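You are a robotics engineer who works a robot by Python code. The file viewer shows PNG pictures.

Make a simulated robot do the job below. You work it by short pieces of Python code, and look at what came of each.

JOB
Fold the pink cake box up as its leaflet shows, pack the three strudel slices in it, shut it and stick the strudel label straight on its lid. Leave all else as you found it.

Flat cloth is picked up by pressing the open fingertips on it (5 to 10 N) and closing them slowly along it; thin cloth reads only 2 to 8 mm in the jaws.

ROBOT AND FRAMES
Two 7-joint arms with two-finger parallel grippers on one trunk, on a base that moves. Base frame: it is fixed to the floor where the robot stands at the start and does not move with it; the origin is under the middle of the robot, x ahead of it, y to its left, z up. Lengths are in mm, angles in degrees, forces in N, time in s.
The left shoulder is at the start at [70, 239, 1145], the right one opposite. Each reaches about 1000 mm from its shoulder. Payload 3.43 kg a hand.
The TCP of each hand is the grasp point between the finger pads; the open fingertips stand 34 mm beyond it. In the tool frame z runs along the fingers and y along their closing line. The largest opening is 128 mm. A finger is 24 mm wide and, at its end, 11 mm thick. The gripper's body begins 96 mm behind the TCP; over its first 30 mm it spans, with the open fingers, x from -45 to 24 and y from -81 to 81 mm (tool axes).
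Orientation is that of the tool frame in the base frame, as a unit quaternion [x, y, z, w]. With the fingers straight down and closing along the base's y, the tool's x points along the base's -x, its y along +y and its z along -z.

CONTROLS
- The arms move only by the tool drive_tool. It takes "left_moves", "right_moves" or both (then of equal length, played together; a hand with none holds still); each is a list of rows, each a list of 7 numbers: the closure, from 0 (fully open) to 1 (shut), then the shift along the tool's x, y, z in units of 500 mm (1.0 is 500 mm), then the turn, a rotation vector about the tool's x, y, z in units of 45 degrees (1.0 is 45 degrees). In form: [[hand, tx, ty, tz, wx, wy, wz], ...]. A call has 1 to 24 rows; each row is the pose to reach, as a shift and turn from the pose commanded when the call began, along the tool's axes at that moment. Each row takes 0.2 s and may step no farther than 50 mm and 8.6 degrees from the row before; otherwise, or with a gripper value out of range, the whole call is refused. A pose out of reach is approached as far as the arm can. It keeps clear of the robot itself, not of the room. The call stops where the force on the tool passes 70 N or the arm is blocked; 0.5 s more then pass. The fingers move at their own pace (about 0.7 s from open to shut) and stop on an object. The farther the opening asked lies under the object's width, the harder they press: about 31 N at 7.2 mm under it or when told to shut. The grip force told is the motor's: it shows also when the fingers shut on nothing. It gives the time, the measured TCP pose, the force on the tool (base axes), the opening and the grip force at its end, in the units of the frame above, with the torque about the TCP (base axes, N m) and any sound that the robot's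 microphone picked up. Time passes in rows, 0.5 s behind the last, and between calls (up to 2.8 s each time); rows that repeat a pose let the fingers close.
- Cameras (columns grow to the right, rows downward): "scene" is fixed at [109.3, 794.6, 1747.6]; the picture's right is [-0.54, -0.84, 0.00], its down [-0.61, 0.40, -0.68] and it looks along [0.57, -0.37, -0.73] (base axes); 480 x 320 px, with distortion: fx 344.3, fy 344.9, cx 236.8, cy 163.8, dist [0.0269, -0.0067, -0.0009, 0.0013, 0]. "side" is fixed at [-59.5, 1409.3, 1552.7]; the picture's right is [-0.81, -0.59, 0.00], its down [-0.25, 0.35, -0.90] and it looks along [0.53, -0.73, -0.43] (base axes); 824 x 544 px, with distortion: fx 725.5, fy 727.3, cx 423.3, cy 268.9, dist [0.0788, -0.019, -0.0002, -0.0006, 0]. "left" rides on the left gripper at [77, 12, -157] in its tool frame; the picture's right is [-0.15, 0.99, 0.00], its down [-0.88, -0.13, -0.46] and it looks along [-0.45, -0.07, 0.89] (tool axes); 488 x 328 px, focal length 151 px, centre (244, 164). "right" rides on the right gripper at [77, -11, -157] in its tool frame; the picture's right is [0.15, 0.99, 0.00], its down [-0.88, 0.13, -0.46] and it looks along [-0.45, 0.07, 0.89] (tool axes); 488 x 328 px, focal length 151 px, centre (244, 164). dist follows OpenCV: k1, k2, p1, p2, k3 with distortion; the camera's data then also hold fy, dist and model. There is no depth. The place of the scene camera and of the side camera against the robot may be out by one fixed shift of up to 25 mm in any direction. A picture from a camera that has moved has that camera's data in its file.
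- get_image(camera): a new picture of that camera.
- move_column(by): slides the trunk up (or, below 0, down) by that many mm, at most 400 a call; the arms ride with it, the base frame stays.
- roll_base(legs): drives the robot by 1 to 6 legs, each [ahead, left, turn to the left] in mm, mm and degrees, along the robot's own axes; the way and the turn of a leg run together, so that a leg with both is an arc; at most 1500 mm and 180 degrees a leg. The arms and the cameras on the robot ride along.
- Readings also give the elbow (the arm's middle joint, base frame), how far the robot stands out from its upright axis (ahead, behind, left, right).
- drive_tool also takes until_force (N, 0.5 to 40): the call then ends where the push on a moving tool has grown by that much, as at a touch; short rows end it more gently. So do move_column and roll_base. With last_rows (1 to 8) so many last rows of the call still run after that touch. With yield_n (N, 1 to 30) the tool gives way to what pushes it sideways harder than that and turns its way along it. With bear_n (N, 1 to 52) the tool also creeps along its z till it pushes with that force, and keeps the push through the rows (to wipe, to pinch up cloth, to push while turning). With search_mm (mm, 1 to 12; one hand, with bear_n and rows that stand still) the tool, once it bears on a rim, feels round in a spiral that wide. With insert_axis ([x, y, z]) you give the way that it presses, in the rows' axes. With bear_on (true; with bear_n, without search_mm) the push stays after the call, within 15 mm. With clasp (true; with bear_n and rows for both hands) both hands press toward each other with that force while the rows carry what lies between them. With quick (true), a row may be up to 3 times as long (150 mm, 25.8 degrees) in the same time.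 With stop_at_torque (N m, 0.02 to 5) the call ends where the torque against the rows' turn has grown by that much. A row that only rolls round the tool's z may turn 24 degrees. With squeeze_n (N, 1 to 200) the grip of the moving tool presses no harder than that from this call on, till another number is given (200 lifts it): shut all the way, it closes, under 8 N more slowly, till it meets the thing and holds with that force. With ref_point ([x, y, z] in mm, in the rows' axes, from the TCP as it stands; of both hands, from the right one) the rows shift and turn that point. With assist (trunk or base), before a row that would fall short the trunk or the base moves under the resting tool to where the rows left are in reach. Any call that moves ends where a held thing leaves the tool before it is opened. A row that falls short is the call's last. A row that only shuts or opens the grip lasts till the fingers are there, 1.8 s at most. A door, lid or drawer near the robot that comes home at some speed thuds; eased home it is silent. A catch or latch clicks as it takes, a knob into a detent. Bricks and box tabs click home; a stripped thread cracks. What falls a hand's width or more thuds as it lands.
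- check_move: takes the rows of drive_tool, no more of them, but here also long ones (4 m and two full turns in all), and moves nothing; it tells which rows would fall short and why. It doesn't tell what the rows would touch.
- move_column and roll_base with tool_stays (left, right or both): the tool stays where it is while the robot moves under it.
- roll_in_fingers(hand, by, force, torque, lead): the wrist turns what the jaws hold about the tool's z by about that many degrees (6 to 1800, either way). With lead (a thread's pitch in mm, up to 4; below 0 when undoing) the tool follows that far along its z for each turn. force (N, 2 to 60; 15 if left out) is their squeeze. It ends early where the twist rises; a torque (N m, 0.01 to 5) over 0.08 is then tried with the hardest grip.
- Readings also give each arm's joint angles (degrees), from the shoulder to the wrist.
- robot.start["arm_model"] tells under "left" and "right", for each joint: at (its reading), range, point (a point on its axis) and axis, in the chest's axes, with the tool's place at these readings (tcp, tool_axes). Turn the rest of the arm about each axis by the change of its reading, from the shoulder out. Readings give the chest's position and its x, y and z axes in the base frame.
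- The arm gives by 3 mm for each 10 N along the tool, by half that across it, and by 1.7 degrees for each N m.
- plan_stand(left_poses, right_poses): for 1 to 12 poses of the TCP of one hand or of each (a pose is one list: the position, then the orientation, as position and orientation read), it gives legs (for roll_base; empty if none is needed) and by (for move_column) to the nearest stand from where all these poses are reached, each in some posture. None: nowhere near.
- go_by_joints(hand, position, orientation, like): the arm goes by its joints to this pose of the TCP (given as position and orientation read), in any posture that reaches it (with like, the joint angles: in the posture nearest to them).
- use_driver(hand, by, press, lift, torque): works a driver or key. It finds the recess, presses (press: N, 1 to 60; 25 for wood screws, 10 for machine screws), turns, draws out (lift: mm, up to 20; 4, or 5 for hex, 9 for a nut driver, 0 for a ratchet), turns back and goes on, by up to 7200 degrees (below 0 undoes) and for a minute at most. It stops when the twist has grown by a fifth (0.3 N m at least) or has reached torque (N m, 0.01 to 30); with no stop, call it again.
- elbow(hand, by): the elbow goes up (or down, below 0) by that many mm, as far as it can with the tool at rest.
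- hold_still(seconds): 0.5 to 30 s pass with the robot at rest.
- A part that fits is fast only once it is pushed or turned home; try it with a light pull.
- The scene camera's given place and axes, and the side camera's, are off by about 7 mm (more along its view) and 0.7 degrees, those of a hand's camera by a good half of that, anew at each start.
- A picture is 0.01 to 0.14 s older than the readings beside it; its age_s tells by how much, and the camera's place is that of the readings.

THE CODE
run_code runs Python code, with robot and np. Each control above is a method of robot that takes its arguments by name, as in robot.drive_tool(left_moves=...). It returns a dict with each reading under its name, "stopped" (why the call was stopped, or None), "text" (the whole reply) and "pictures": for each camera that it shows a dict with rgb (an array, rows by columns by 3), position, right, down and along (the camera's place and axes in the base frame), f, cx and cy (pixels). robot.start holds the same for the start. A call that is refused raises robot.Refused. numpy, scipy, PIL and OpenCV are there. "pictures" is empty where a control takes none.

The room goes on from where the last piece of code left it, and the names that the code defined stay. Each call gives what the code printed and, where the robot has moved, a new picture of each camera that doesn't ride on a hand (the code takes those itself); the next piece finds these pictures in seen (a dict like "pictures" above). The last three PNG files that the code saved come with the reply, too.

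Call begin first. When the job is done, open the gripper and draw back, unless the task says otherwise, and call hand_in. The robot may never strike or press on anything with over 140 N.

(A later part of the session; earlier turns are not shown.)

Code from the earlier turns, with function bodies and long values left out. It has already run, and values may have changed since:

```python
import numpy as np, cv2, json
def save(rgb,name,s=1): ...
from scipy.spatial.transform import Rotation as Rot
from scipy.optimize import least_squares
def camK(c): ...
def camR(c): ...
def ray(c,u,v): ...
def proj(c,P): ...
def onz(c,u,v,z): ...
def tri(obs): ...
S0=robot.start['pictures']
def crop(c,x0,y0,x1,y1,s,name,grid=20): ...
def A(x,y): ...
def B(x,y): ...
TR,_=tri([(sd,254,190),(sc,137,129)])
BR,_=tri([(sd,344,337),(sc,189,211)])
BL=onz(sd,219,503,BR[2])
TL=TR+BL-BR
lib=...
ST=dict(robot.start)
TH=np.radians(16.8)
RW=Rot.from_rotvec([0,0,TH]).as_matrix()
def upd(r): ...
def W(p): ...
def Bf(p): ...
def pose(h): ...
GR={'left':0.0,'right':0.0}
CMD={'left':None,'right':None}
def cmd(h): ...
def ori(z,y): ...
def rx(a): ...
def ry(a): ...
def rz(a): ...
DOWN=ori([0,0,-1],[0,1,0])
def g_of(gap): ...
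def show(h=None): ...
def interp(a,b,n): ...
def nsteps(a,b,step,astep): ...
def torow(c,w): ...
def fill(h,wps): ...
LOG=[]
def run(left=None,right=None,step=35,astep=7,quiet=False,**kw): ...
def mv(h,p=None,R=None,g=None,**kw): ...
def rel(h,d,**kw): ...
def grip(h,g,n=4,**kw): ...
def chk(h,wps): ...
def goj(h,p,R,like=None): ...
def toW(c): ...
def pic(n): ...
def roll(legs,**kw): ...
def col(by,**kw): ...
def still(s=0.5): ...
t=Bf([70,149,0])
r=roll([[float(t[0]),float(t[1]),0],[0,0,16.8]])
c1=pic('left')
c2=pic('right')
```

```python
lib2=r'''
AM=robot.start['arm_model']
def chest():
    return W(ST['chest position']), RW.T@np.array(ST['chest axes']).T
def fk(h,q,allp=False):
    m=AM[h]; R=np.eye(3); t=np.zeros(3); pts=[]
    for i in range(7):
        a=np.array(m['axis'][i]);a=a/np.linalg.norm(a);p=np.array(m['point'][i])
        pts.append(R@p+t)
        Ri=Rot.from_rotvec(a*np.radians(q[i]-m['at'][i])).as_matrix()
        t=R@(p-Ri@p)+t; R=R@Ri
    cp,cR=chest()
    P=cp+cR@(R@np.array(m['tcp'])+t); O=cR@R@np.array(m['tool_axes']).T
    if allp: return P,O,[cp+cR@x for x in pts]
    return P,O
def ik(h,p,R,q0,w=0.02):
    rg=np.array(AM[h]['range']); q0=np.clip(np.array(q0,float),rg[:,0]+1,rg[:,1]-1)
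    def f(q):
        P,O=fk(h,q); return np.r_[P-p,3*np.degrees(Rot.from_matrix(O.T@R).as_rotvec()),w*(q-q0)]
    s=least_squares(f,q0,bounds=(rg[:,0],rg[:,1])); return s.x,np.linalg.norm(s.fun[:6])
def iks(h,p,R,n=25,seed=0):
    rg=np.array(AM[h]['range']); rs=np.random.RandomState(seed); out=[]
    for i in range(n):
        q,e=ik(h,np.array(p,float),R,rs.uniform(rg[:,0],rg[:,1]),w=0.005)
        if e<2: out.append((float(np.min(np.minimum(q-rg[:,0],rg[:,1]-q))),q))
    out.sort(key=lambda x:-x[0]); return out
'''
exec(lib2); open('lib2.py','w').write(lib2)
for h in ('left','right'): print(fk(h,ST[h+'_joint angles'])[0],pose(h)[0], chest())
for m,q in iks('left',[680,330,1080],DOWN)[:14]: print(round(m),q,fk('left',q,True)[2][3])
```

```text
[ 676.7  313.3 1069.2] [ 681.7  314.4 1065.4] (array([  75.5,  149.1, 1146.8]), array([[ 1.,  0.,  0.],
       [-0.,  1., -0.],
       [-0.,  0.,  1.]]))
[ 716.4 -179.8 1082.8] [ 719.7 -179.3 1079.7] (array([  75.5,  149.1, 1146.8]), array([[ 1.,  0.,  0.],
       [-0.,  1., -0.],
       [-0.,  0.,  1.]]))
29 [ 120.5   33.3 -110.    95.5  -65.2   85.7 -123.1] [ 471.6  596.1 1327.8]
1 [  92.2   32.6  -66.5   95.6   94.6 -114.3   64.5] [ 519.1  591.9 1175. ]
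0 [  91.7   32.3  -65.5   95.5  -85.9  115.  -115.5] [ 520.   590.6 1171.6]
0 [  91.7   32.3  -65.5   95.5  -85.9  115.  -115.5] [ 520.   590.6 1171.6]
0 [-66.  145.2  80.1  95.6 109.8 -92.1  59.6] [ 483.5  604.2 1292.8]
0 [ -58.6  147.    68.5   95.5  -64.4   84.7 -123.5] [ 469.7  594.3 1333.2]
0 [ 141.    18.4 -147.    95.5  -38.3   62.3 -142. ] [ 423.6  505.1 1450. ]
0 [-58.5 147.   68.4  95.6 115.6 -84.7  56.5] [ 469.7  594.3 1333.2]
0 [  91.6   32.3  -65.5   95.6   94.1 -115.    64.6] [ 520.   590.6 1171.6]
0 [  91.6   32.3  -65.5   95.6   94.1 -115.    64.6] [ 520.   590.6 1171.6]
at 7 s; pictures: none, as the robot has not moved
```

```python
mv('left',[520,480,1150],DOWN)
q,e=ik('left',np.array([520,480,1150.]),DOWN,[120,35,-105,110,-65,88,-120]); print(q,e,ST['left_joint angles'])
q0=np.array(ST['left_joint angles'])
for t in np.linspace(0,1,7):
    P,O,pts=fk('left',q0+(q-q0)*t,True); print(P,pts[3],np.round(O[:,2],2))
try:
    r=goj('left',[520,480,1150],DOWN,like=list(map(float,q))); print(r['text'])
except robot.Refused as e: print('refused',e)
```

```text
>> left joints allow a turn about the tool's z of: [230.0, -140.0]
[ 132.1   60.1 -102.6  117.7  -60.3  101.7 -121.5] 0.0025545751170977836 [-40.4, 120.4, 68.4, 118.7, 121.1, -97.8, 56.6]
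[ 514.8  480.2 1150.9] [ 308.3  741.9 1322.8] [ 0. -0. -1.]
[ 638.1  577.4 1238.4] [ 200.3  782.4 1305.7] [ 0.7 -0.1 -0.7]
[ 662.7  636.5 1357.5] [ 147.9  808.5 1234.4] [ 1.  -0.1 -0. ]
[ 620.4  568.3 1413.7] [ 169.   816.6 1162.6] [ 0.8 -0.5  0.4]
[ 545.5  419.5 1361.6] [ 240.2  806.3 1142.1] [ 0.2 -0.9  0.3]
[ 495.4  354.5 1214.4] [ 309.8  780.2 1194.6] [-0.1 -0.9 -0.5]
[ 520.  480. 1150.] [ 325.3  743.3 1301.8] [-0.  0. -1.]
time: 17.8
left_position: [358.3, 611.1, 1149.1]
left_orientation: [-0.147, 0.989, -0.001, -0.003]
left_ft_force: [-1.0, -1.0, 0.7]
left_ft_torque: [0.01, 0.0, -0.03]
left_finger_gap: 128.3
left_grasp_force: 0.1
left_joint angles: [129.8, 60.7, -98.7, 118.2, -60.2, 103.5, -120.2]
left_elbow: [98.2, 807.9, 1293.7]
right_position: [741.2, 38.0, 1080.3]
right_orientation: [-0.144, 0.99, -0.001, -0.001]
right_ft_force: [0.1, -0.2, 1.0]
right_ft_torque: [-0.03, 0.02, 0.0]
right_finger_gap: 127.8
right_grasp_force: 0.0
right_joint angles: [112.7, 44.9, -99.7, 86.0, -74.7, 97.5, -139.2]
right_elbow: [533.3, -224.6, 1262.5]
trunk travel left (down, up): [-625.0, 315.0]
robot x, y, heading: [20.0, 163.8, 16.8]
stands out: [705.0, 299.0, 673.0, 598.0]
chest position: [27.4, 165.2, 1144.7]
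chest axes: [[0.9579, 0.2869, -0.0037], [-0.2869, 0.958, -0.0003], [0.0034, 0.0014, 1.0]]
at 18 s; pictures: scene, side
```

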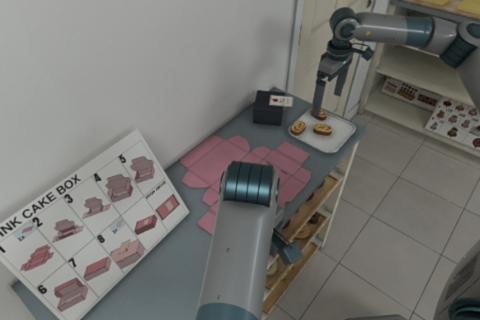

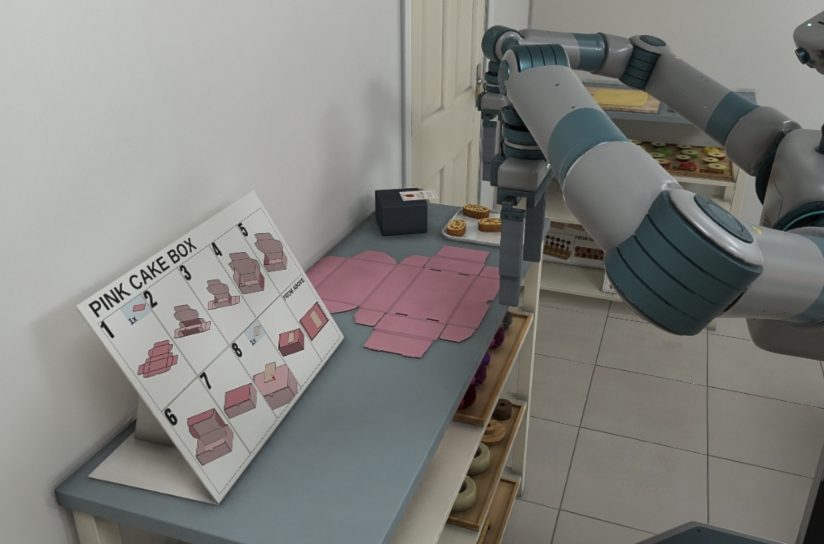

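```python
lib3=r'''
def ortho(c,x0,x1,y0,y1,z,s=3,name=None,grid=20,marks=()):
    X=x1-(np.arange(int((x1-x0)*s))+.5)/s; Y=y1-(np.arange(int((y1-y0)*s))+.5)/s
    XX,YY=np.meshgrid(X,Y,indexing='ij'); P=np.stack([XX.ravel(),YY.ravel(),np.full(XX.size,z)],1)
    uv=proj(c,P).astype(np.float32); uv[((P-c['position'])@c['along'])<=0]=-10
    im=cv2.remap(np.ascontiguousarray(c['rgb']),uv[:,0].reshape(XX.shape),uv[:,1].reshape(XX.shape),cv2.INTER_CUBIC)
    if grid:
        for x in range((int(x0)//grid+1)*grid,int(x1),grid):
            v=int((x1-x)*s); cv2.line(im,(0,v),(8,v),(255,255,0),1); cv2.putText(im,str(x),(10,v+4),0,0.4,(255,255,0),1)
            for y in range((int(y0)//grid+1)*grid,int(y1),grid): cv2.circle(im,(int((y1-y)*s),v),1,(255,255,0),-1)
        for y in range((int(y0)//grid+1)*grid,int(y1),grid):
            u=int((y1-y)*s); cv2.line(im,(u,0),(u,8),(255,255,0),1); cv2.putText(im,str(y),(u-12,20),0,0.4,(255,255,0),1)
    for m in marks: cv2.drawMarker(im,(int((y1-m[1])*s),int((x1-m[0])*s)),(0,255,0),0,10)
    if name: save(im,name)
    return im
def hp(n,name=None,s=3):
    c=pic(n); save(c['rgb'][::-1,::-1],name or n[0]+'.png',s); return c
def HP(c,x,y,s=3): return (c,487-(x/s-.5+.5/s),327-(y/s-.5+.5/s))
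'''
exec(lib3); open('lib3.py','w').write(lib3)
mv('left',[700,300,1060],DOWN)
mv('left',[770,150,980],DOWN); show()
c3=hp('left','l.png')
ortho(c3,580,900,-100,400,891,3,'a.png')
mv('left',[930,150,1000],DOWN); 
c4=pic('left')
ortho(c4,740,1060,-100,400,891,3,'b.png')
```

```text
>> left joints allow a turn about the tool's z of: [50.0, -310.0]
>> left joints allow a turn about the tool's z of: [50.0, -310.0]
left p [769.3 148.4 981.7] z [0.0, -0.0, -1.0] y [0.0, 1.0, -0.0] F [ 0.7  0.4 -0.8] gap 128.3 gf 0.1
right p [ 719.7 -179.  1079.2] z [-0.0, 0.0, -1.0] y [0.0, 1.0, 0.0] F [0.5 0.4 0.6] gap 127.8 gf 0.0
>> left hand out of reach, approached as far as the arm can: row 4 (row 4: the arm is stretched; short by 31.0 mm and 0.0 degrees) | left joints allow a turn about the tool's z of: [20.0, -330.0]
short left 58.5
at 24 s; pictures: scene, side, l.png, a.png, b.png
```

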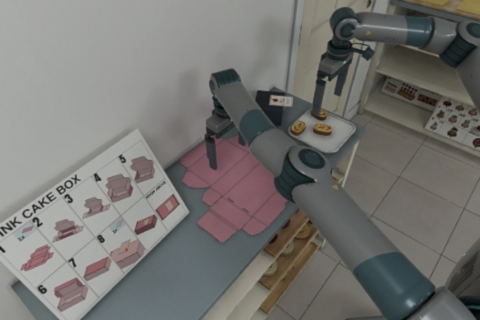

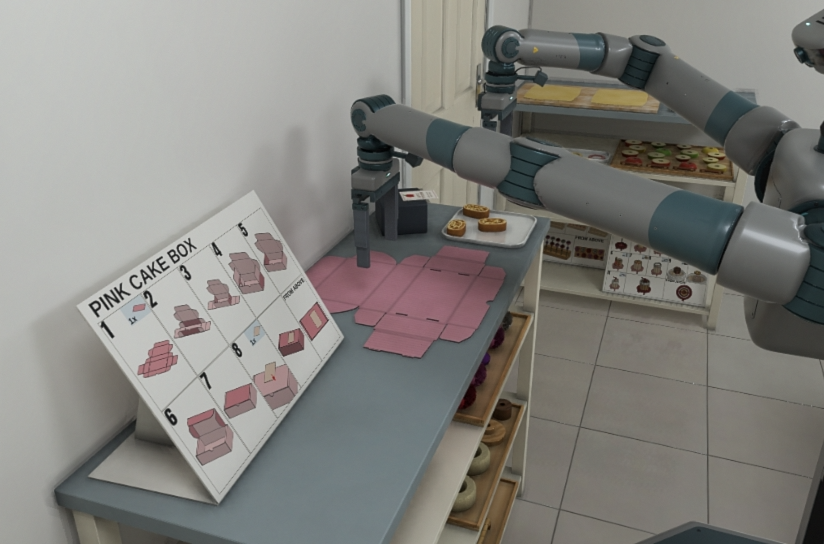

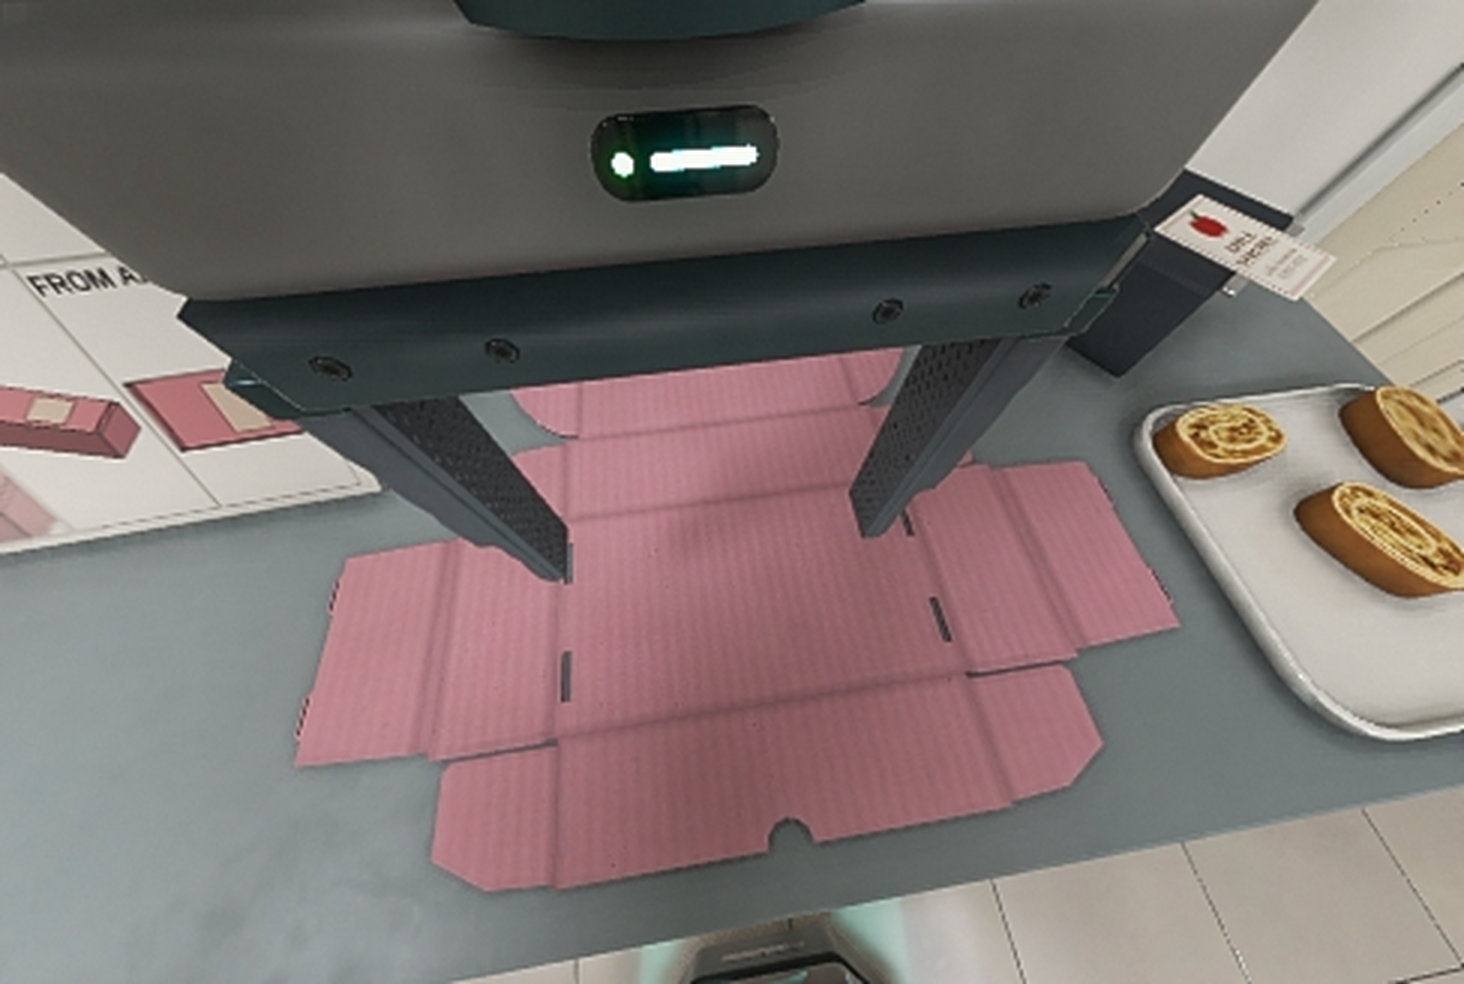

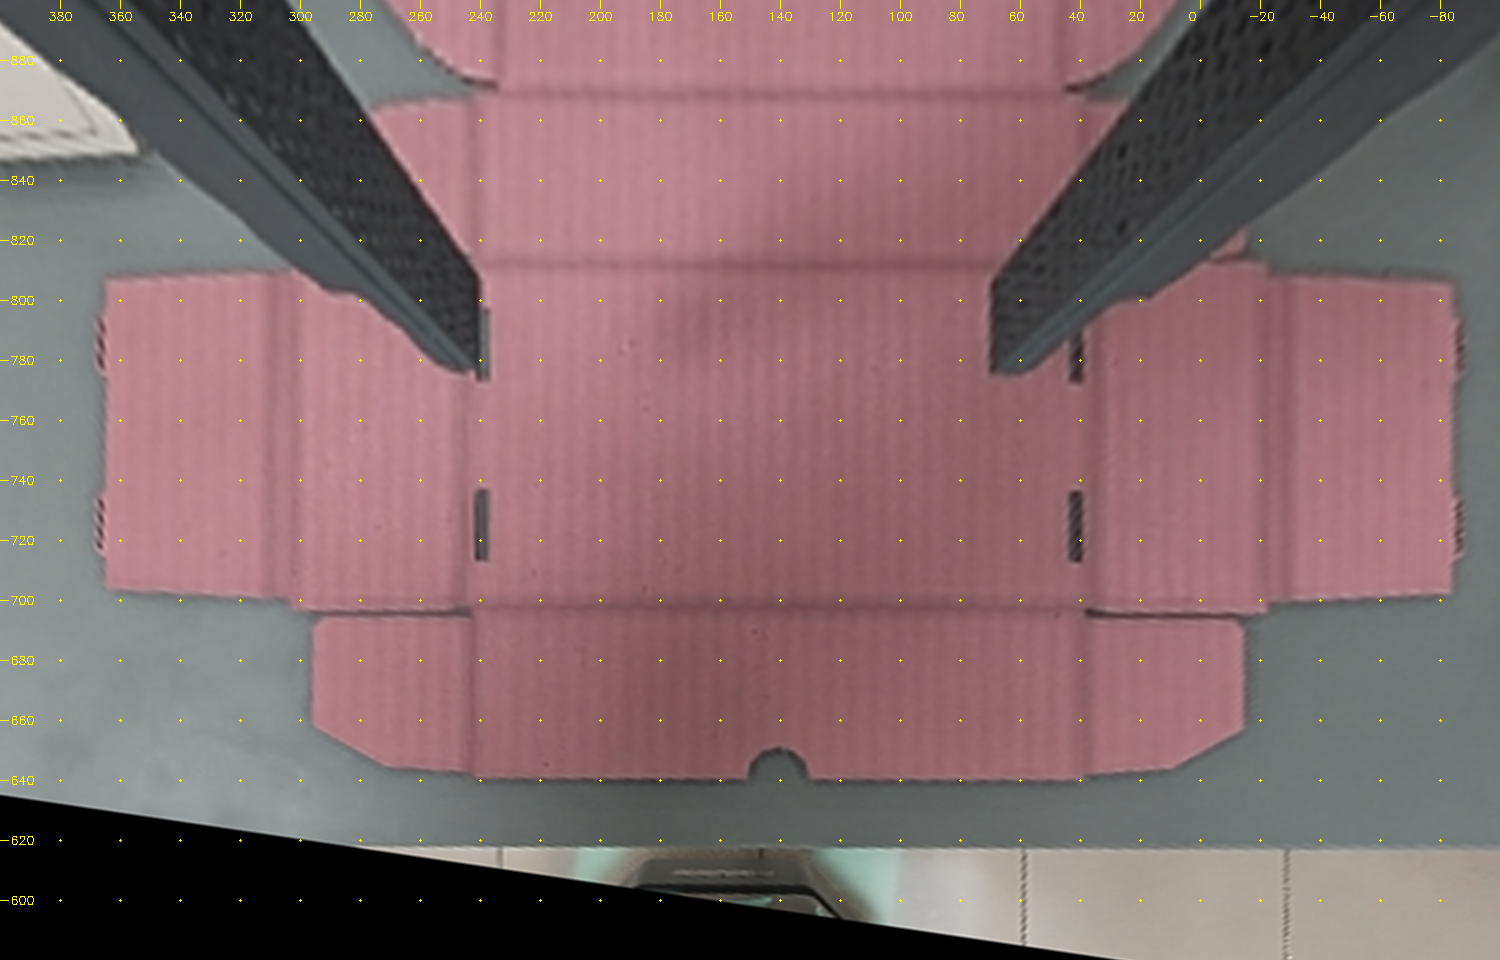

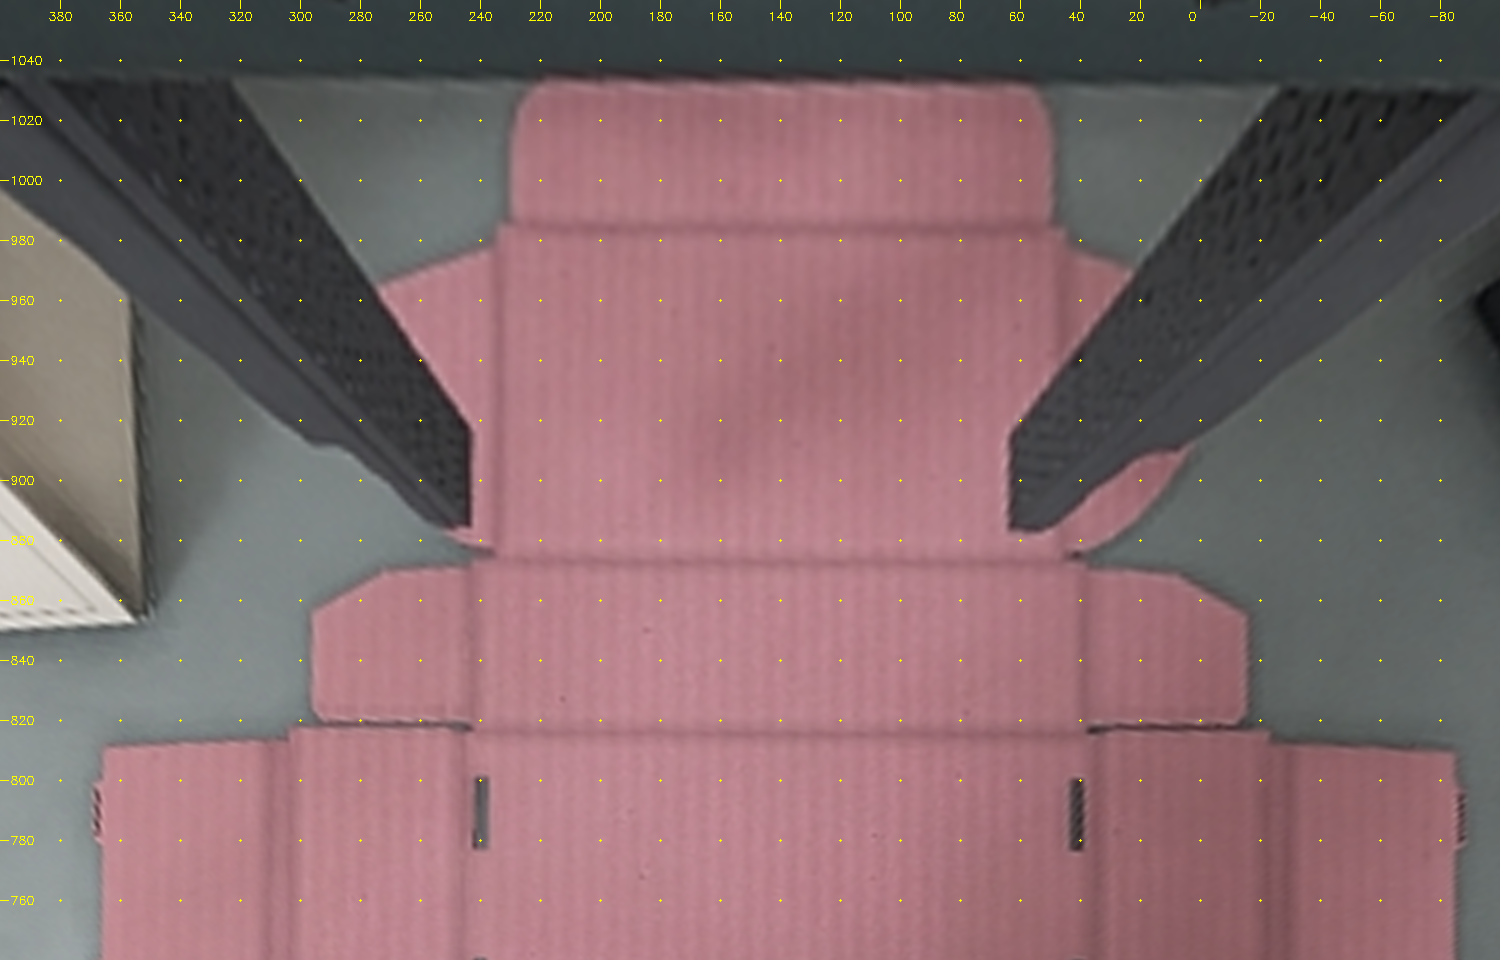

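```python
mv('left',[700,430,990],DOWN,1.0,quiet=True); 
c5=pic('left')
mv('left',[700,430,940],quiet=True); still(1); show('left')
r=mv('left',[700,430,905],step=3,until_force=3); show('left'); still(1); show('left')
p=pose('left')[0]
mv('left',[700,430,960],quiet=True)
mv('left',[750,200,960],quiet=True); mv('left',[750,200,935],quiet=True)
r=mv('left',[750,200,905],step=3,until_force=3); show('left'); still(1); show('left')
c6=hp('left')
mv('left',[750,200,960],quiet=True)
```

```text
left p [695.4 431.3 939.4] z [0.01, 0.0, -1.0] y [0.0, 1.0, 0.0] F [ 0.5 -0.   0.3] gap 0.2 gf 20.9
>> left joints allow a turn about the tool's z of: [40.0, -310.0] | stopped in row 11 (left hand): the force on the tool changed by as much as was asked; the commanded pose now lies on the row's line, as far along as the tool got
STOPPED stopped in row 11 (left hand): the force on the tool changed by as much as was asked; the commanded pose now lies on the row's line, as far along as the tool got
left p [696.5 432.6 913.6] z [0.01, 0.0, -1.0] y [0.0, 1.0, 0.0] F [0.8 1.4 0.6] gap 0.2 gf 21.5
left p [696.2 432.7 913.6] z [0.01, 0.0, -1.0] y [0.0, 1.0, 0.0] F [-0.5  0.8  0.1] gap 0.2 gf 21.5
>> left joints allow a turn about the tool's z of: [50.0, -310.0] | stopped in row 9 (left hand): the force on the tool changed by as much as was asked; the commanded pose now lies on the row's line, as far along as the tool got
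STOPPED stopped in row 9 (left hand): the force on the tool changed by as much as was asked; the commanded pose now lies on the row's line, as far along as the tool got
left p [749.8 198.9 916.7] z [0.0, 0.0, -1.0] y [0.0, 1.0, 0.0] F [-0.3  0.2  0.7] gap 0.2 gf 21.5
left p [750.  198.8 916.8] z [0.0, 0.0, -1.0] y [0.0, 1.0, 0.0] F [0.3 0.3 0.2] gap 0.2 gf 21.3
at 40 s; pictures: scene, side, l.png
```

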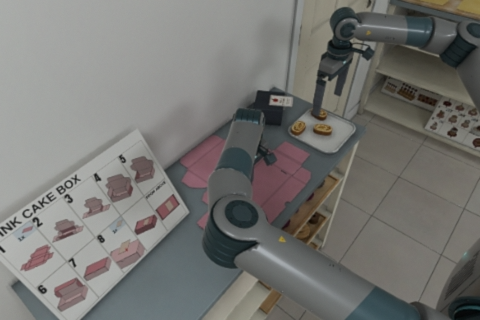

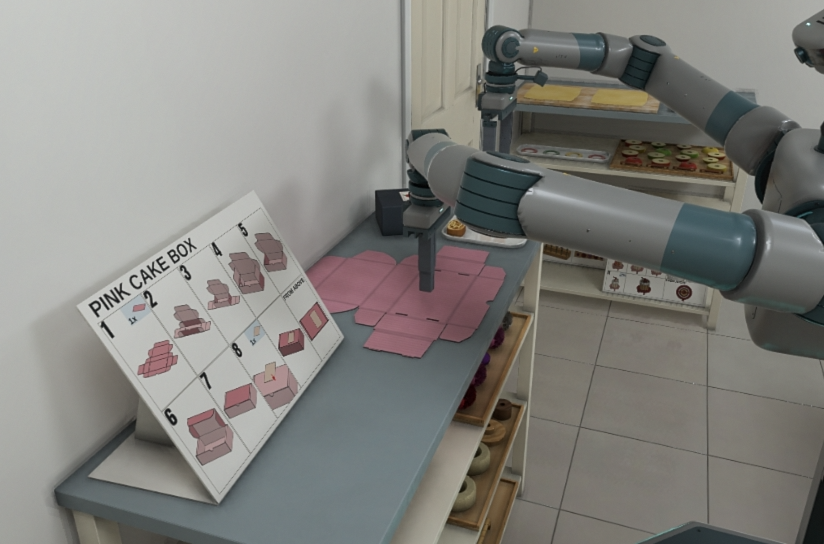

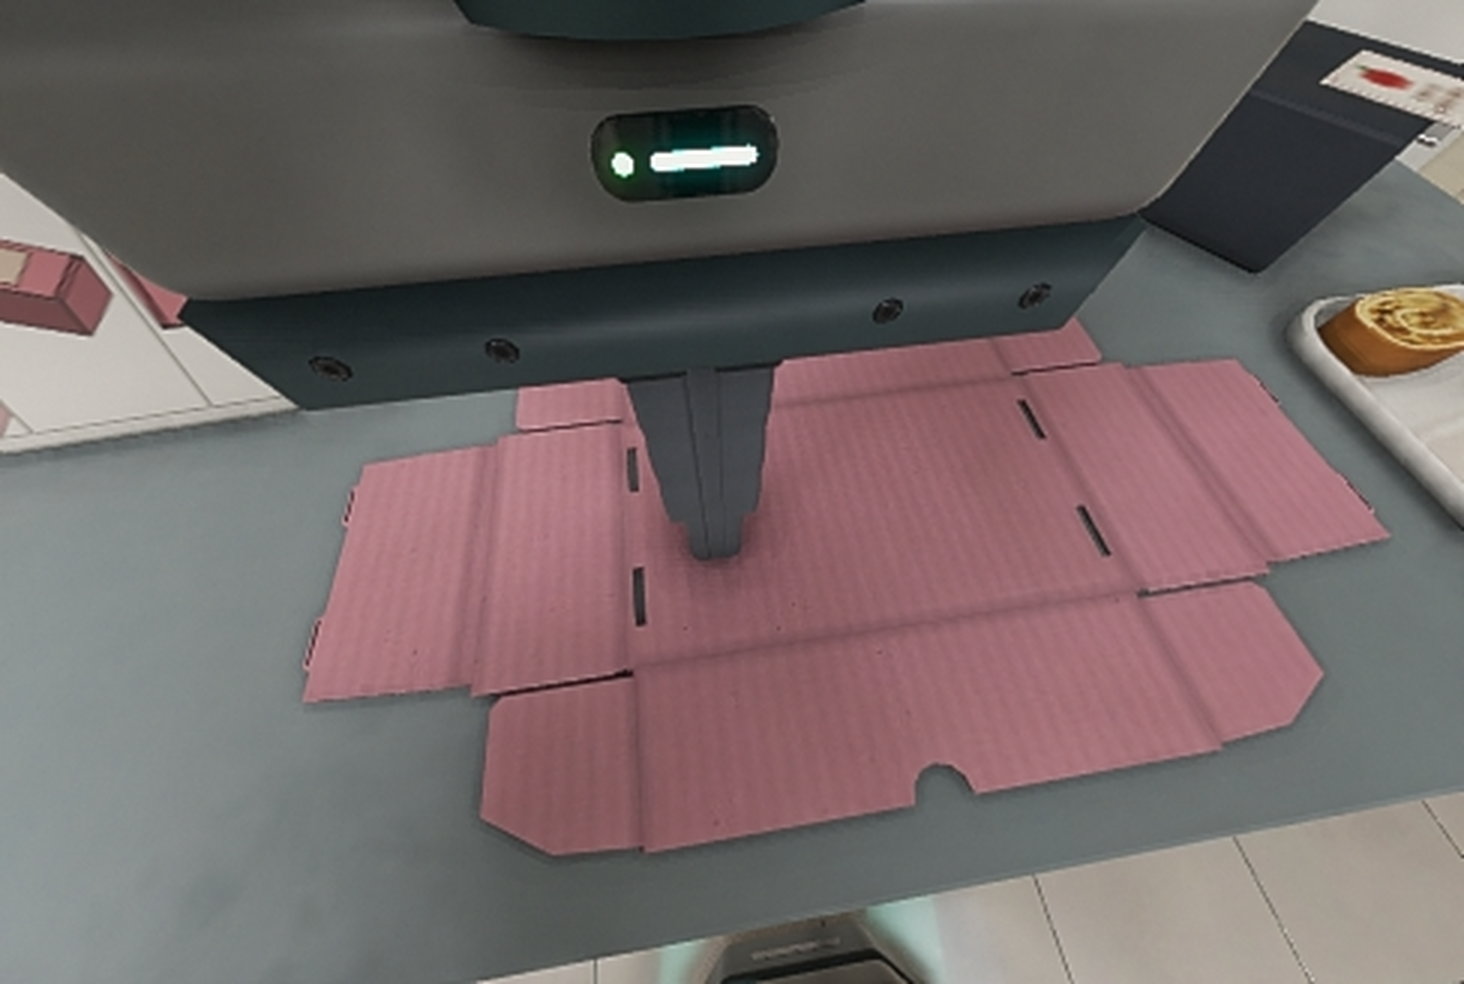

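```python
TRK={'left':False,'right':False}
def cmd(h): return CMD[h] if (CMD[h] is not None and TRK[h]) else pose(h)
def pic(n):
    r=robot.get_image(camera=n); c=toW(r['pictures'][n]); c['name']=n
    if n in ('left','right'): c['tool']=pose(n)
    return c
def mv(h,p=None,R=None,g=None,**kw):
    kw.setdefault('quiet',False); return run(**{h:[(p,R,g)]},**kw)
lib=lib.replace("'stands','chest'))]","'stands','chest','left joints allow','right joints allow'))]")
src=lib[lib.index('def run('):lib.index('def mv(')]; exec(src)
run(left=[([640,300,1040],DOWN)],right=[([640,-180,1080],DOWN,1.0)])
roll([[80,0,0]])
VL=[];VR=[]
for p,R in [([760,140,1000],DOWN),([760,160,1000],rz(-80)@DOWN),([760,140,1000],rz(-40)@ry(-25)@DOWN),([880,140,1000],ry(-15)@DOWN),([740,200,980],rx(-25)@DOWN)]:
    mv('left',p,R); still(.5); VL.append(pic('left')); show('left')
mv('left',[640,480,1080],DOWN)
for p,R in [([760,140,1000],DOWN),([760,120,1000],rz(80)@DOWN),([760,140,1000],rz(40)@ry(-25)@DOWN),([880,140,1000],ry(-15)@DOWN),([740,80,980],rx(25)@DOWN)]:
    mv('right',p,R); still(.5); VR.append(pic('right')); show('right')
mv('right',[700,-180,1080],DOWN)
save(np.vstack([np.hstack([c['rgb'][::-1,::-1] for c in V[:3]]) for V in (VL,VR)]+[np.hstack([c['rgb'][::-1,::-1] for c in VL[3:]+VR[3:4]])]),'a.png')
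```

```text
None [99.5, 181.6, 16.7]
left p [ 759.8  139.6 1000. ] z [0.0, 0.0, -1.0] y [0.0, 1.0, 0.0] F [-0.5  0.9  0.1] gap 0.2 gf 21.4
>> left hand out of reach, approached as far as the arm can: row 11 (row 11: joint 7 at its end (1 is at the shoulder); short by 1.0 mm and 6.0 degrees)
left p [760.9 156.8 999.2] z [-0.0, -0.0, -1.0] y [0.92, 0.38, -0.0] F [-0.4  0.2  0.2] gap 0.2 gf 21.2
left p [ 759.4  141.9 1000.2] z [0.33, -0.27, -0.91] y [0.64, 0.77, 0.0] F [-0.6 -0.3  0. ] gap 0.2 gf 21.7
left p [880.9 141.4 999.6] z [0.26, -0.0, -0.97] y [0.0, 1.0, -0.0] F [-1.1  0.5 -0.8] gap 0.2 gf 21.3
left p [739.6 200.  979.3] z [0.0, -0.42, -0.91] y [-0.0, 0.91, -0.42] F [ 0.8 -0.  -0.4] gap 0.2 gf 21.4
right p [757.8 138.  998.2] z [-0.0, -0.0, -1.0] y [0.0, 1.0, -0.0] F [0.1 0.6 0.3] gap 0.1 gf 24.4
>> right hand out of reach, approached as far as the arm can: row 11 (row 11: joint 7 at its end (1 is at the shoulder); short by 1.0 mm and 7.0 degrees)
right p [ 760.2  123.4 1001.2] z [-0.0, 0.0, -1.0] y [-0.92, 0.4, 0.0] F [-0.4  0.1  0. ] gap 0.1 gf 24.4
right p [ 761.2  140.5 1001.7] z [0.32, 0.27, -0.91] y [-0.64, 0.77, -0.0] F [-1.4  0.3 -0.9] gap 0.1 gf 24.1
right p [878.5 138.5 999. ] z [0.26, 0.01, -0.97] y [-0.01, 1.0, 0.01] F [ 0.7 -0.1 -0.1] gap 0.1 gf 24.2
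right p [739.3  82.8 979.5] z [0.0, 0.42, -0.91] y [0.0, 0.91, 0.42] F [0.2 0.9 0.2] gap 0.1 gf 24.2
at 76 s; pictures: scene, side, a.png
```

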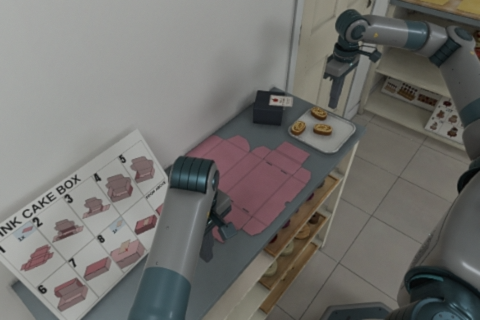

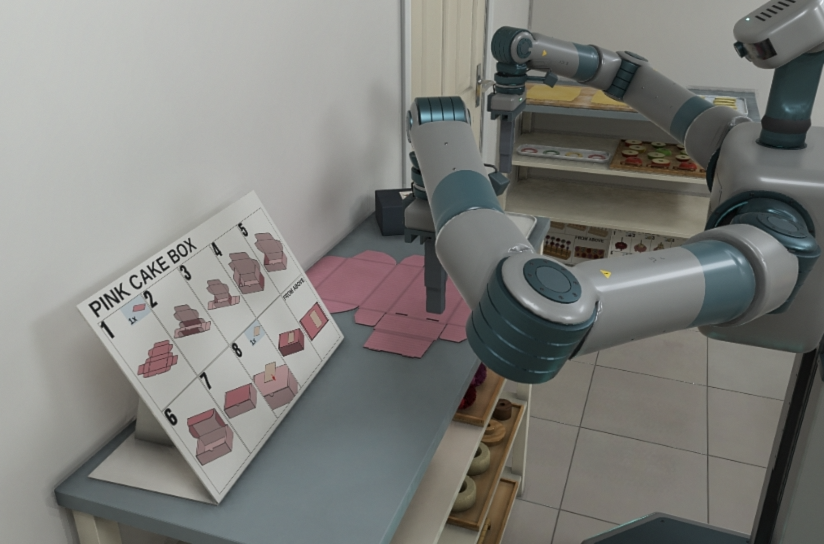

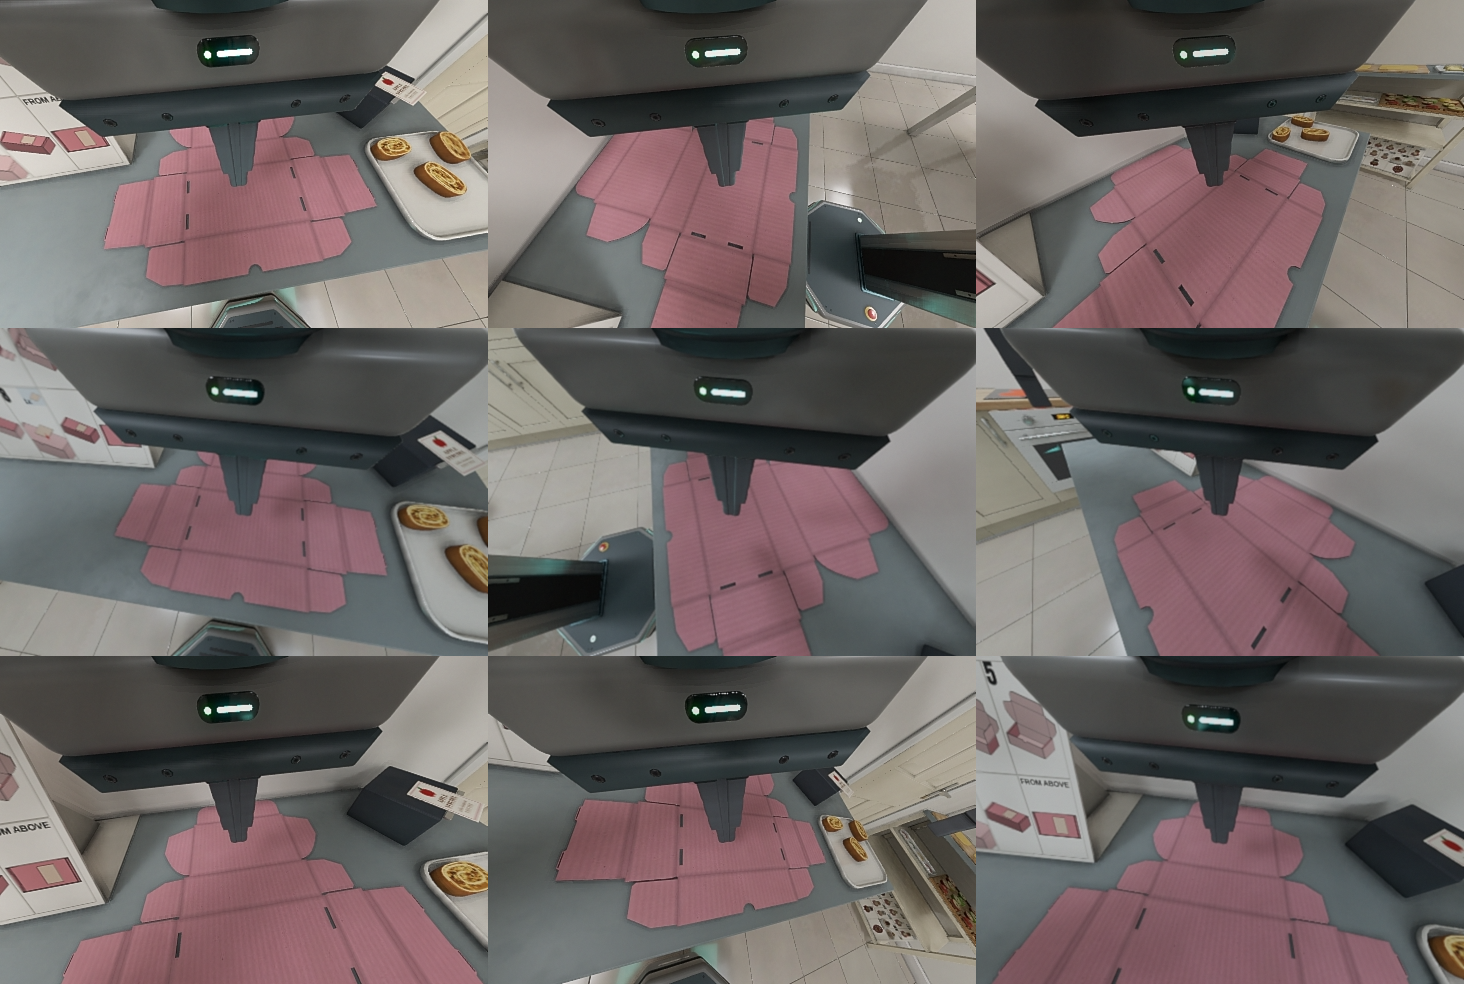

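```python
from scipy import ndimage as ndi
def corr(c,x):
    c=dict(c); R=camR(c); 
    c['position']=np.array(c['position'])+R.T@x[:3]
    R2=Rot.from_rotvec(np.radians(x[3:6])).as_matrix()@R
    c['right'],c['down'],c['along']=R2; return c
def pinkm(rgb):
    f=rgb.astype(float); return np.clip(((f[...,0]-f[...,1])/(f.sum(2)+20)*3-0.02)/0.3,0,1)*(f[...,2]>0.85*f[...,1])
def gmask(n):
    m=np.ones((328,488),np.uint8)
    if n=='left': poly=[(0,0),(487,0),(487,80),(400,100),(360,118),(262,127),(258,165),(250,190),(226,190),(217,170),(203,132),(95,141),(50,105),(0,65)]
    else: poly=[(0,0),(487,0),(487,65),(412,118),(385,147),(270,134),(262,170),(254,192),(230,192),(222,170),(211,129),(110,118),(85,85),(0,30)]
    cv2.fillPoly(m,[np.array(poly)],0); return m[::-1,::-1].astype(np.float32)
for c,n in ((c5,'left'),(c6,'left')): c['name']=n
sdW=toW(seen['side']); sdW['name']='side'; sd0=toW(S0['side']); sd0['name']='side'; sc0=toW(S0['scene']); sc0['name']='scene'
views=VL+VR+[c6,sd0,sc0]
for c in views:
    c['pk']=pinkm(c['rgb'])
    if c['name'] in('left','right'): c['mk']=gmask(c['name'])
    elif c['name']=='side':
        m=np.ones(c['pk'].shape,np.uint8); cv2.fillPoly(m,[np.array([(60,300),(256,180),(348,337),(222,510)])],0); c['mk']=m.astype(np.float32)
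    else:
        m=np.ones(c['pk'].shape,np.uint8); m[:,292:]=0; cv2.fillPoly(m,[np.array([(0,220),(139,125),(192,211),(70,330)])],0); c['mk']=m.astype(np.float32)
gx,gy=np.meshgrid(np.arange(625,1040,2.),np.arange(-100,385,2.),indexing='ij')
ok=~((gx>835)&(gy>335))&~((gx>835)&(gy<-45))
Pg=np.stack([gx.ravel(),gy.ravel(),np.full(gx.size,882.5)],1)
names=['left','right','side','scene']
def samp(c,x,key,order=1):
    uv=proj(corr(c,x),Pg); return ndi.map_coordinates(c[key],[uv[:,1],uv[:,0]],order=order,cval=0).reshape(gx.shape)
def fit(X0,sig):
    Ms=[ndi.binary_erosion(samp(c,X0[6*names.index(c['name']):][:6],'mk')>.99,iterations=int(2*sig+2))&ok for c in views]
    Mt=np.sum(Ms,0)+1e-6
    def res(X):
        I=[ndi.gaussian_filter(samp(c,X[6*names.index(c['name']):][:6],'pk'),sig) for c in views]
        mean=np.sum([i*m for i,m in zip(I,Ms)],0)/Mt
        return np.r_[np.concatenate([((i-mean)[::2,::2])[m[::2,::2]] for i,m in zip(I,Ms)]), X*np.tile([1/4,1/4,1/4,1/.4,1/.4,1/.4],4)*np.repeat([.2,.2,.04,.04],6)]
    s=least_squares(res,X0,diff_step=None,x_scale=np.tile([4,4,4,.4,.4,.4],4),max_nfev=12); print(s.cost,np.round(s.x.reshape(4,6),2).tolist()); return s.x
import time; t0=time.time()
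X=fit(np.zeros(24),4); print(time.time()-t0)
X=fit(X,1.5); print(time.time()-t0)
CAL={n:X[6*i:6*i+6] for i,n in enumerate(names)}
```

```text
6.331324738447235 [[-8.47, 0.95, 2.42, 0.28, -0.4, 0.3], [3.18, 3.48, -1.74, 0.38, 0.33, -0.13], [10.3, -7.79, 9.57, 0.36, 0.53, 0.34], [7.19, -6.07, 0.51, -0.55, 0.66, -0.35]]
25.915230751037598
22.18575763617418 [[-8.8, 0.91, 2.67, 0.28, -0.48, 0.31], [2.91, 3.73, -1.17, 0.32, 0.28, -0.14], [10.21, -8.6, 10.95, 0.4, 0.53, 0.37], [6.85, -8.62, 1.22, -0.42, 0.65, -0.29]]
51.96029567718506
at 76 s; pictures: none, as the robot has not moved
```

```python
def pic(n):
    r=robot.get_image(camera=n); c=corr(toW(r['pictures'][n]),CAL[n]); c['name']=n
    if n in ('left','right'): c['tool']=pose(n)
    return c
def mosaic(cs,x0,x1,y0,y1,z,s):
    acc=0;ws=1e-9
    for c in cs:
        im=ortho(c,x0,x1,y0,y1,z,s,grid=0).astype(float)
        cm=dict(c); cm['rgb']=(gmask(c['name'])*255).astype(np.uint8)
        m=ndi.minimum_filter(ortho(cm,x0,x1,y0,y1,z,s,grid=0),15)>250
        X=x1-(np.arange(im.shape[0])+.5)/s; Y=y1-(np.arange(im.shape[1])+.5)/s
        d2=(X[:,None]-c['position'][0])**2+(Y[None]-c['position'][1])**2+(z-c['position'][2])**2
        w=m*(1e5/d2)**4; acc=acc+im*w[...,None]; ws=ws+w
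    return (acc/ws[...,None]).clip(0,255).astype(np.uint8)
VLc=[corr(c,CAL['left']) for c in VL+[c6]]
im=mosaic(VLc,600,1070,-110,390,882.5,3)
for x in range(620,1070,20):
    cv2.putText(im,str(x),(2,(1070-x)*3+4),0,0.4,(255,255,0),1)
    for y in range(-100,390,20): cv2.circle(im,((390-y)*3,(1070-x)*3),1,(255,255,0),-1)
for y in range(-100,390,20): cv2.putText(im,str(y),((390-y)*3-12,12),0,0.4,(255,255,0),1)
save(im,'a.png')
save(VL[0]['rgb'][::-1,::-1][90:200,0:170],'b.png',7)
```

```text
at 76 s; pictures: a.png, b.png
```

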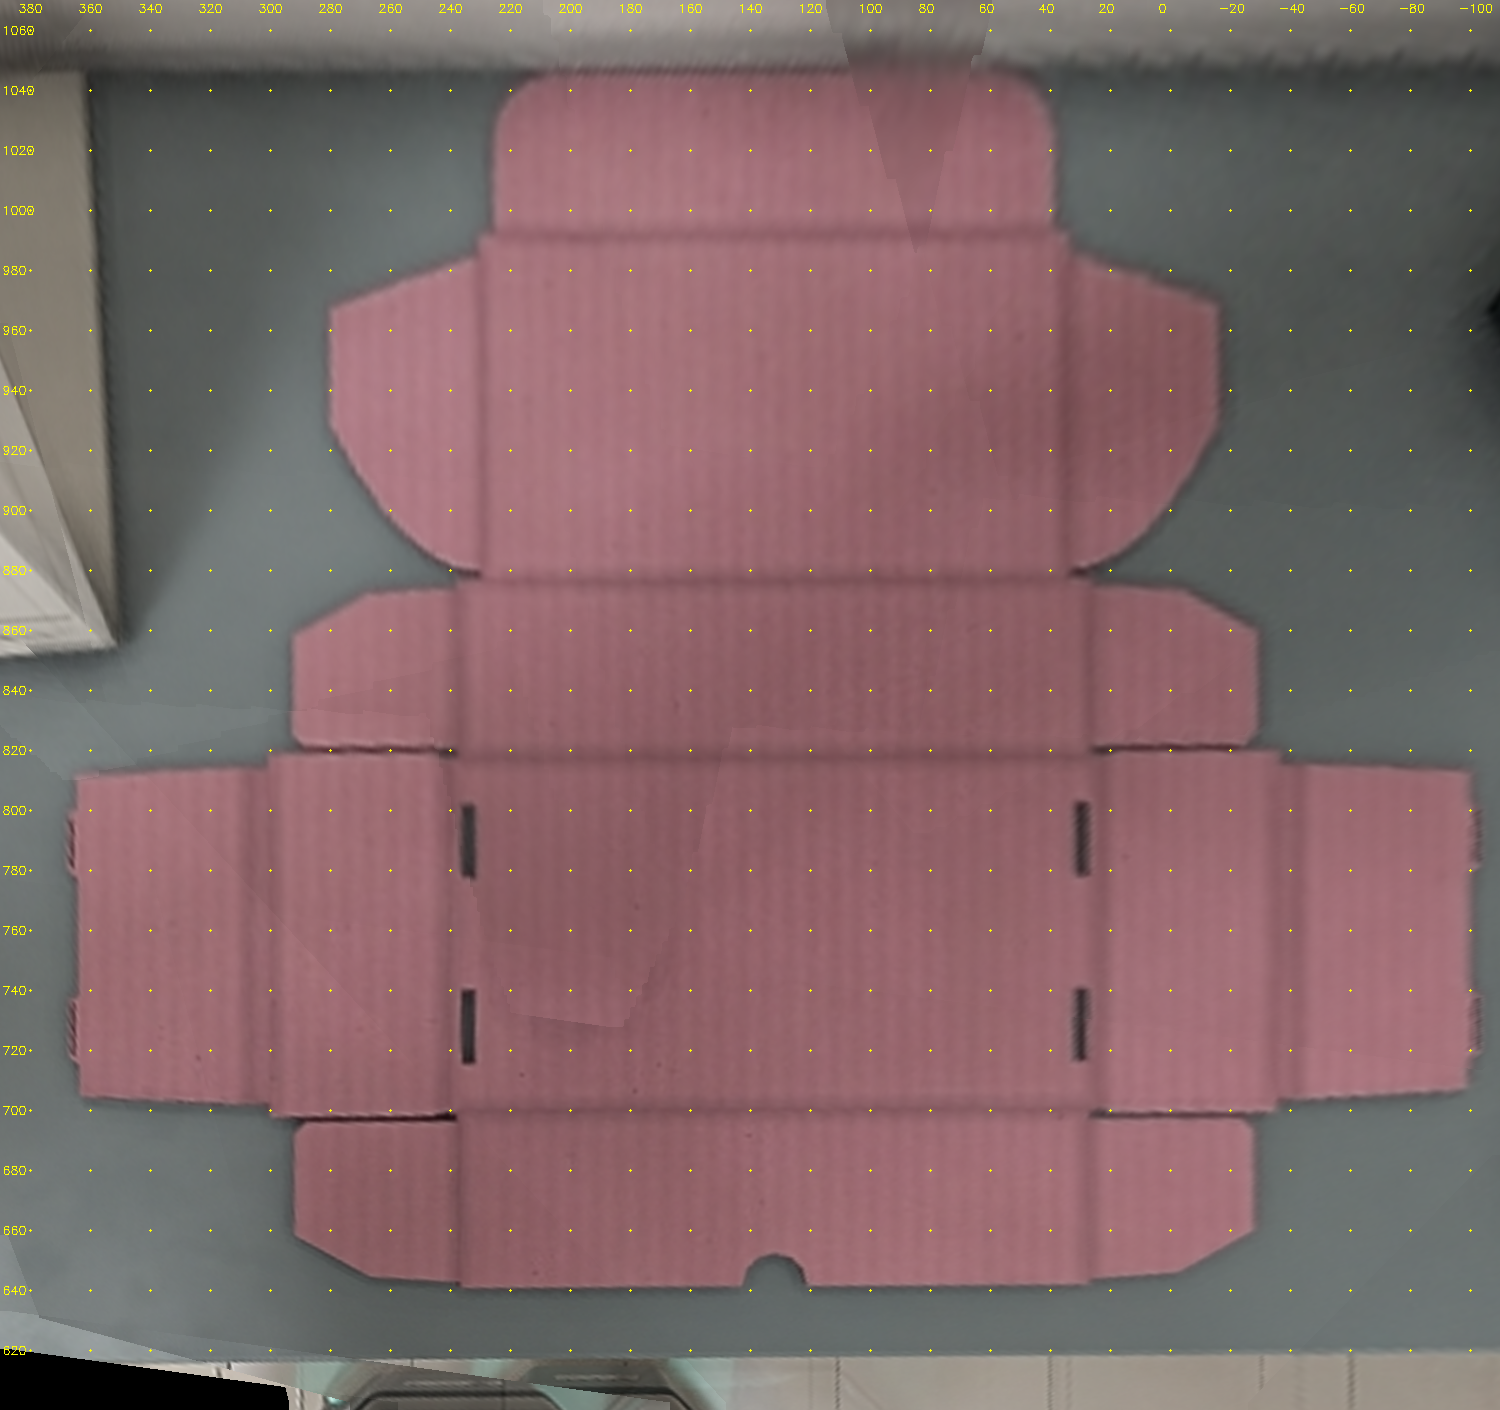

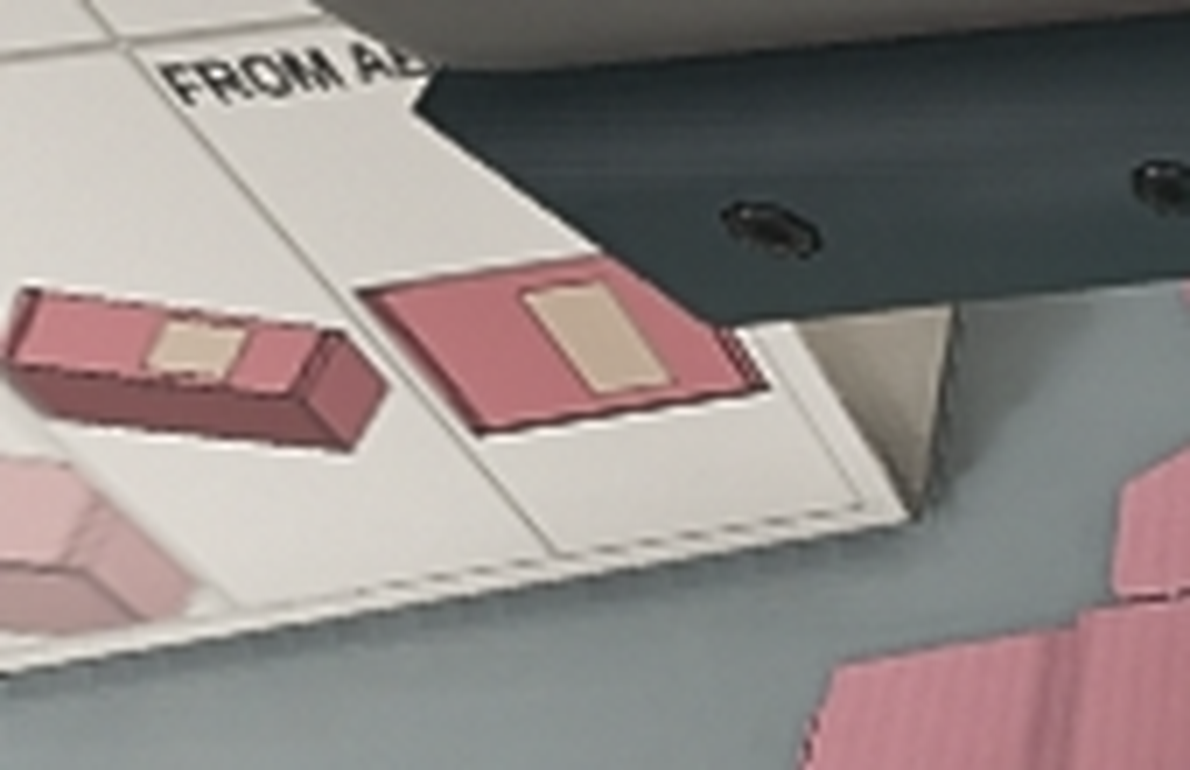

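```python
mv('right',[775,132,1000],DOWN,g_of(100)); mv('right',[775,132,930])
r=mv('right',[775,132,910],step=2,until_force=3,quiet=True); show('right')
z0=pose('right')[0][2]
TRK['right']=True; CMD['right']=None
p=pose('right')[0]
mv('right',p+[0,0,-2.5]); still(.6); show('right')
mv('right',p+[-50,0,-2.5],step=6); still(.6); show('right')
c=hp('right'); ortho(c,560,900,-110,390,882.5,3,'a.png')
```

```text
right p [776.5 133.5 916.9] z [-0.01, -0.0, -1.0] y [0.0, 1.0, -0.0] F [ 0.2 -0.3 -0.3] gap 100.4 gf 0.1
right p [776.3 133.5 916.7] z [-0.0, 0.0, -1.0] y [0.0, 1.0, 0.0] F [0.7 0.6 5.9] gap 100.4 gf 0.2
right p [726.3 132.4 916.8] z [-0.0, 0.0, -1.0] y [0.0, 1.0, 0.0] F [ 3.2 -0.2  8. ] gap 100.2 gf 0.0
at 87 s; pictures: scene, side, r.png, a.png
```

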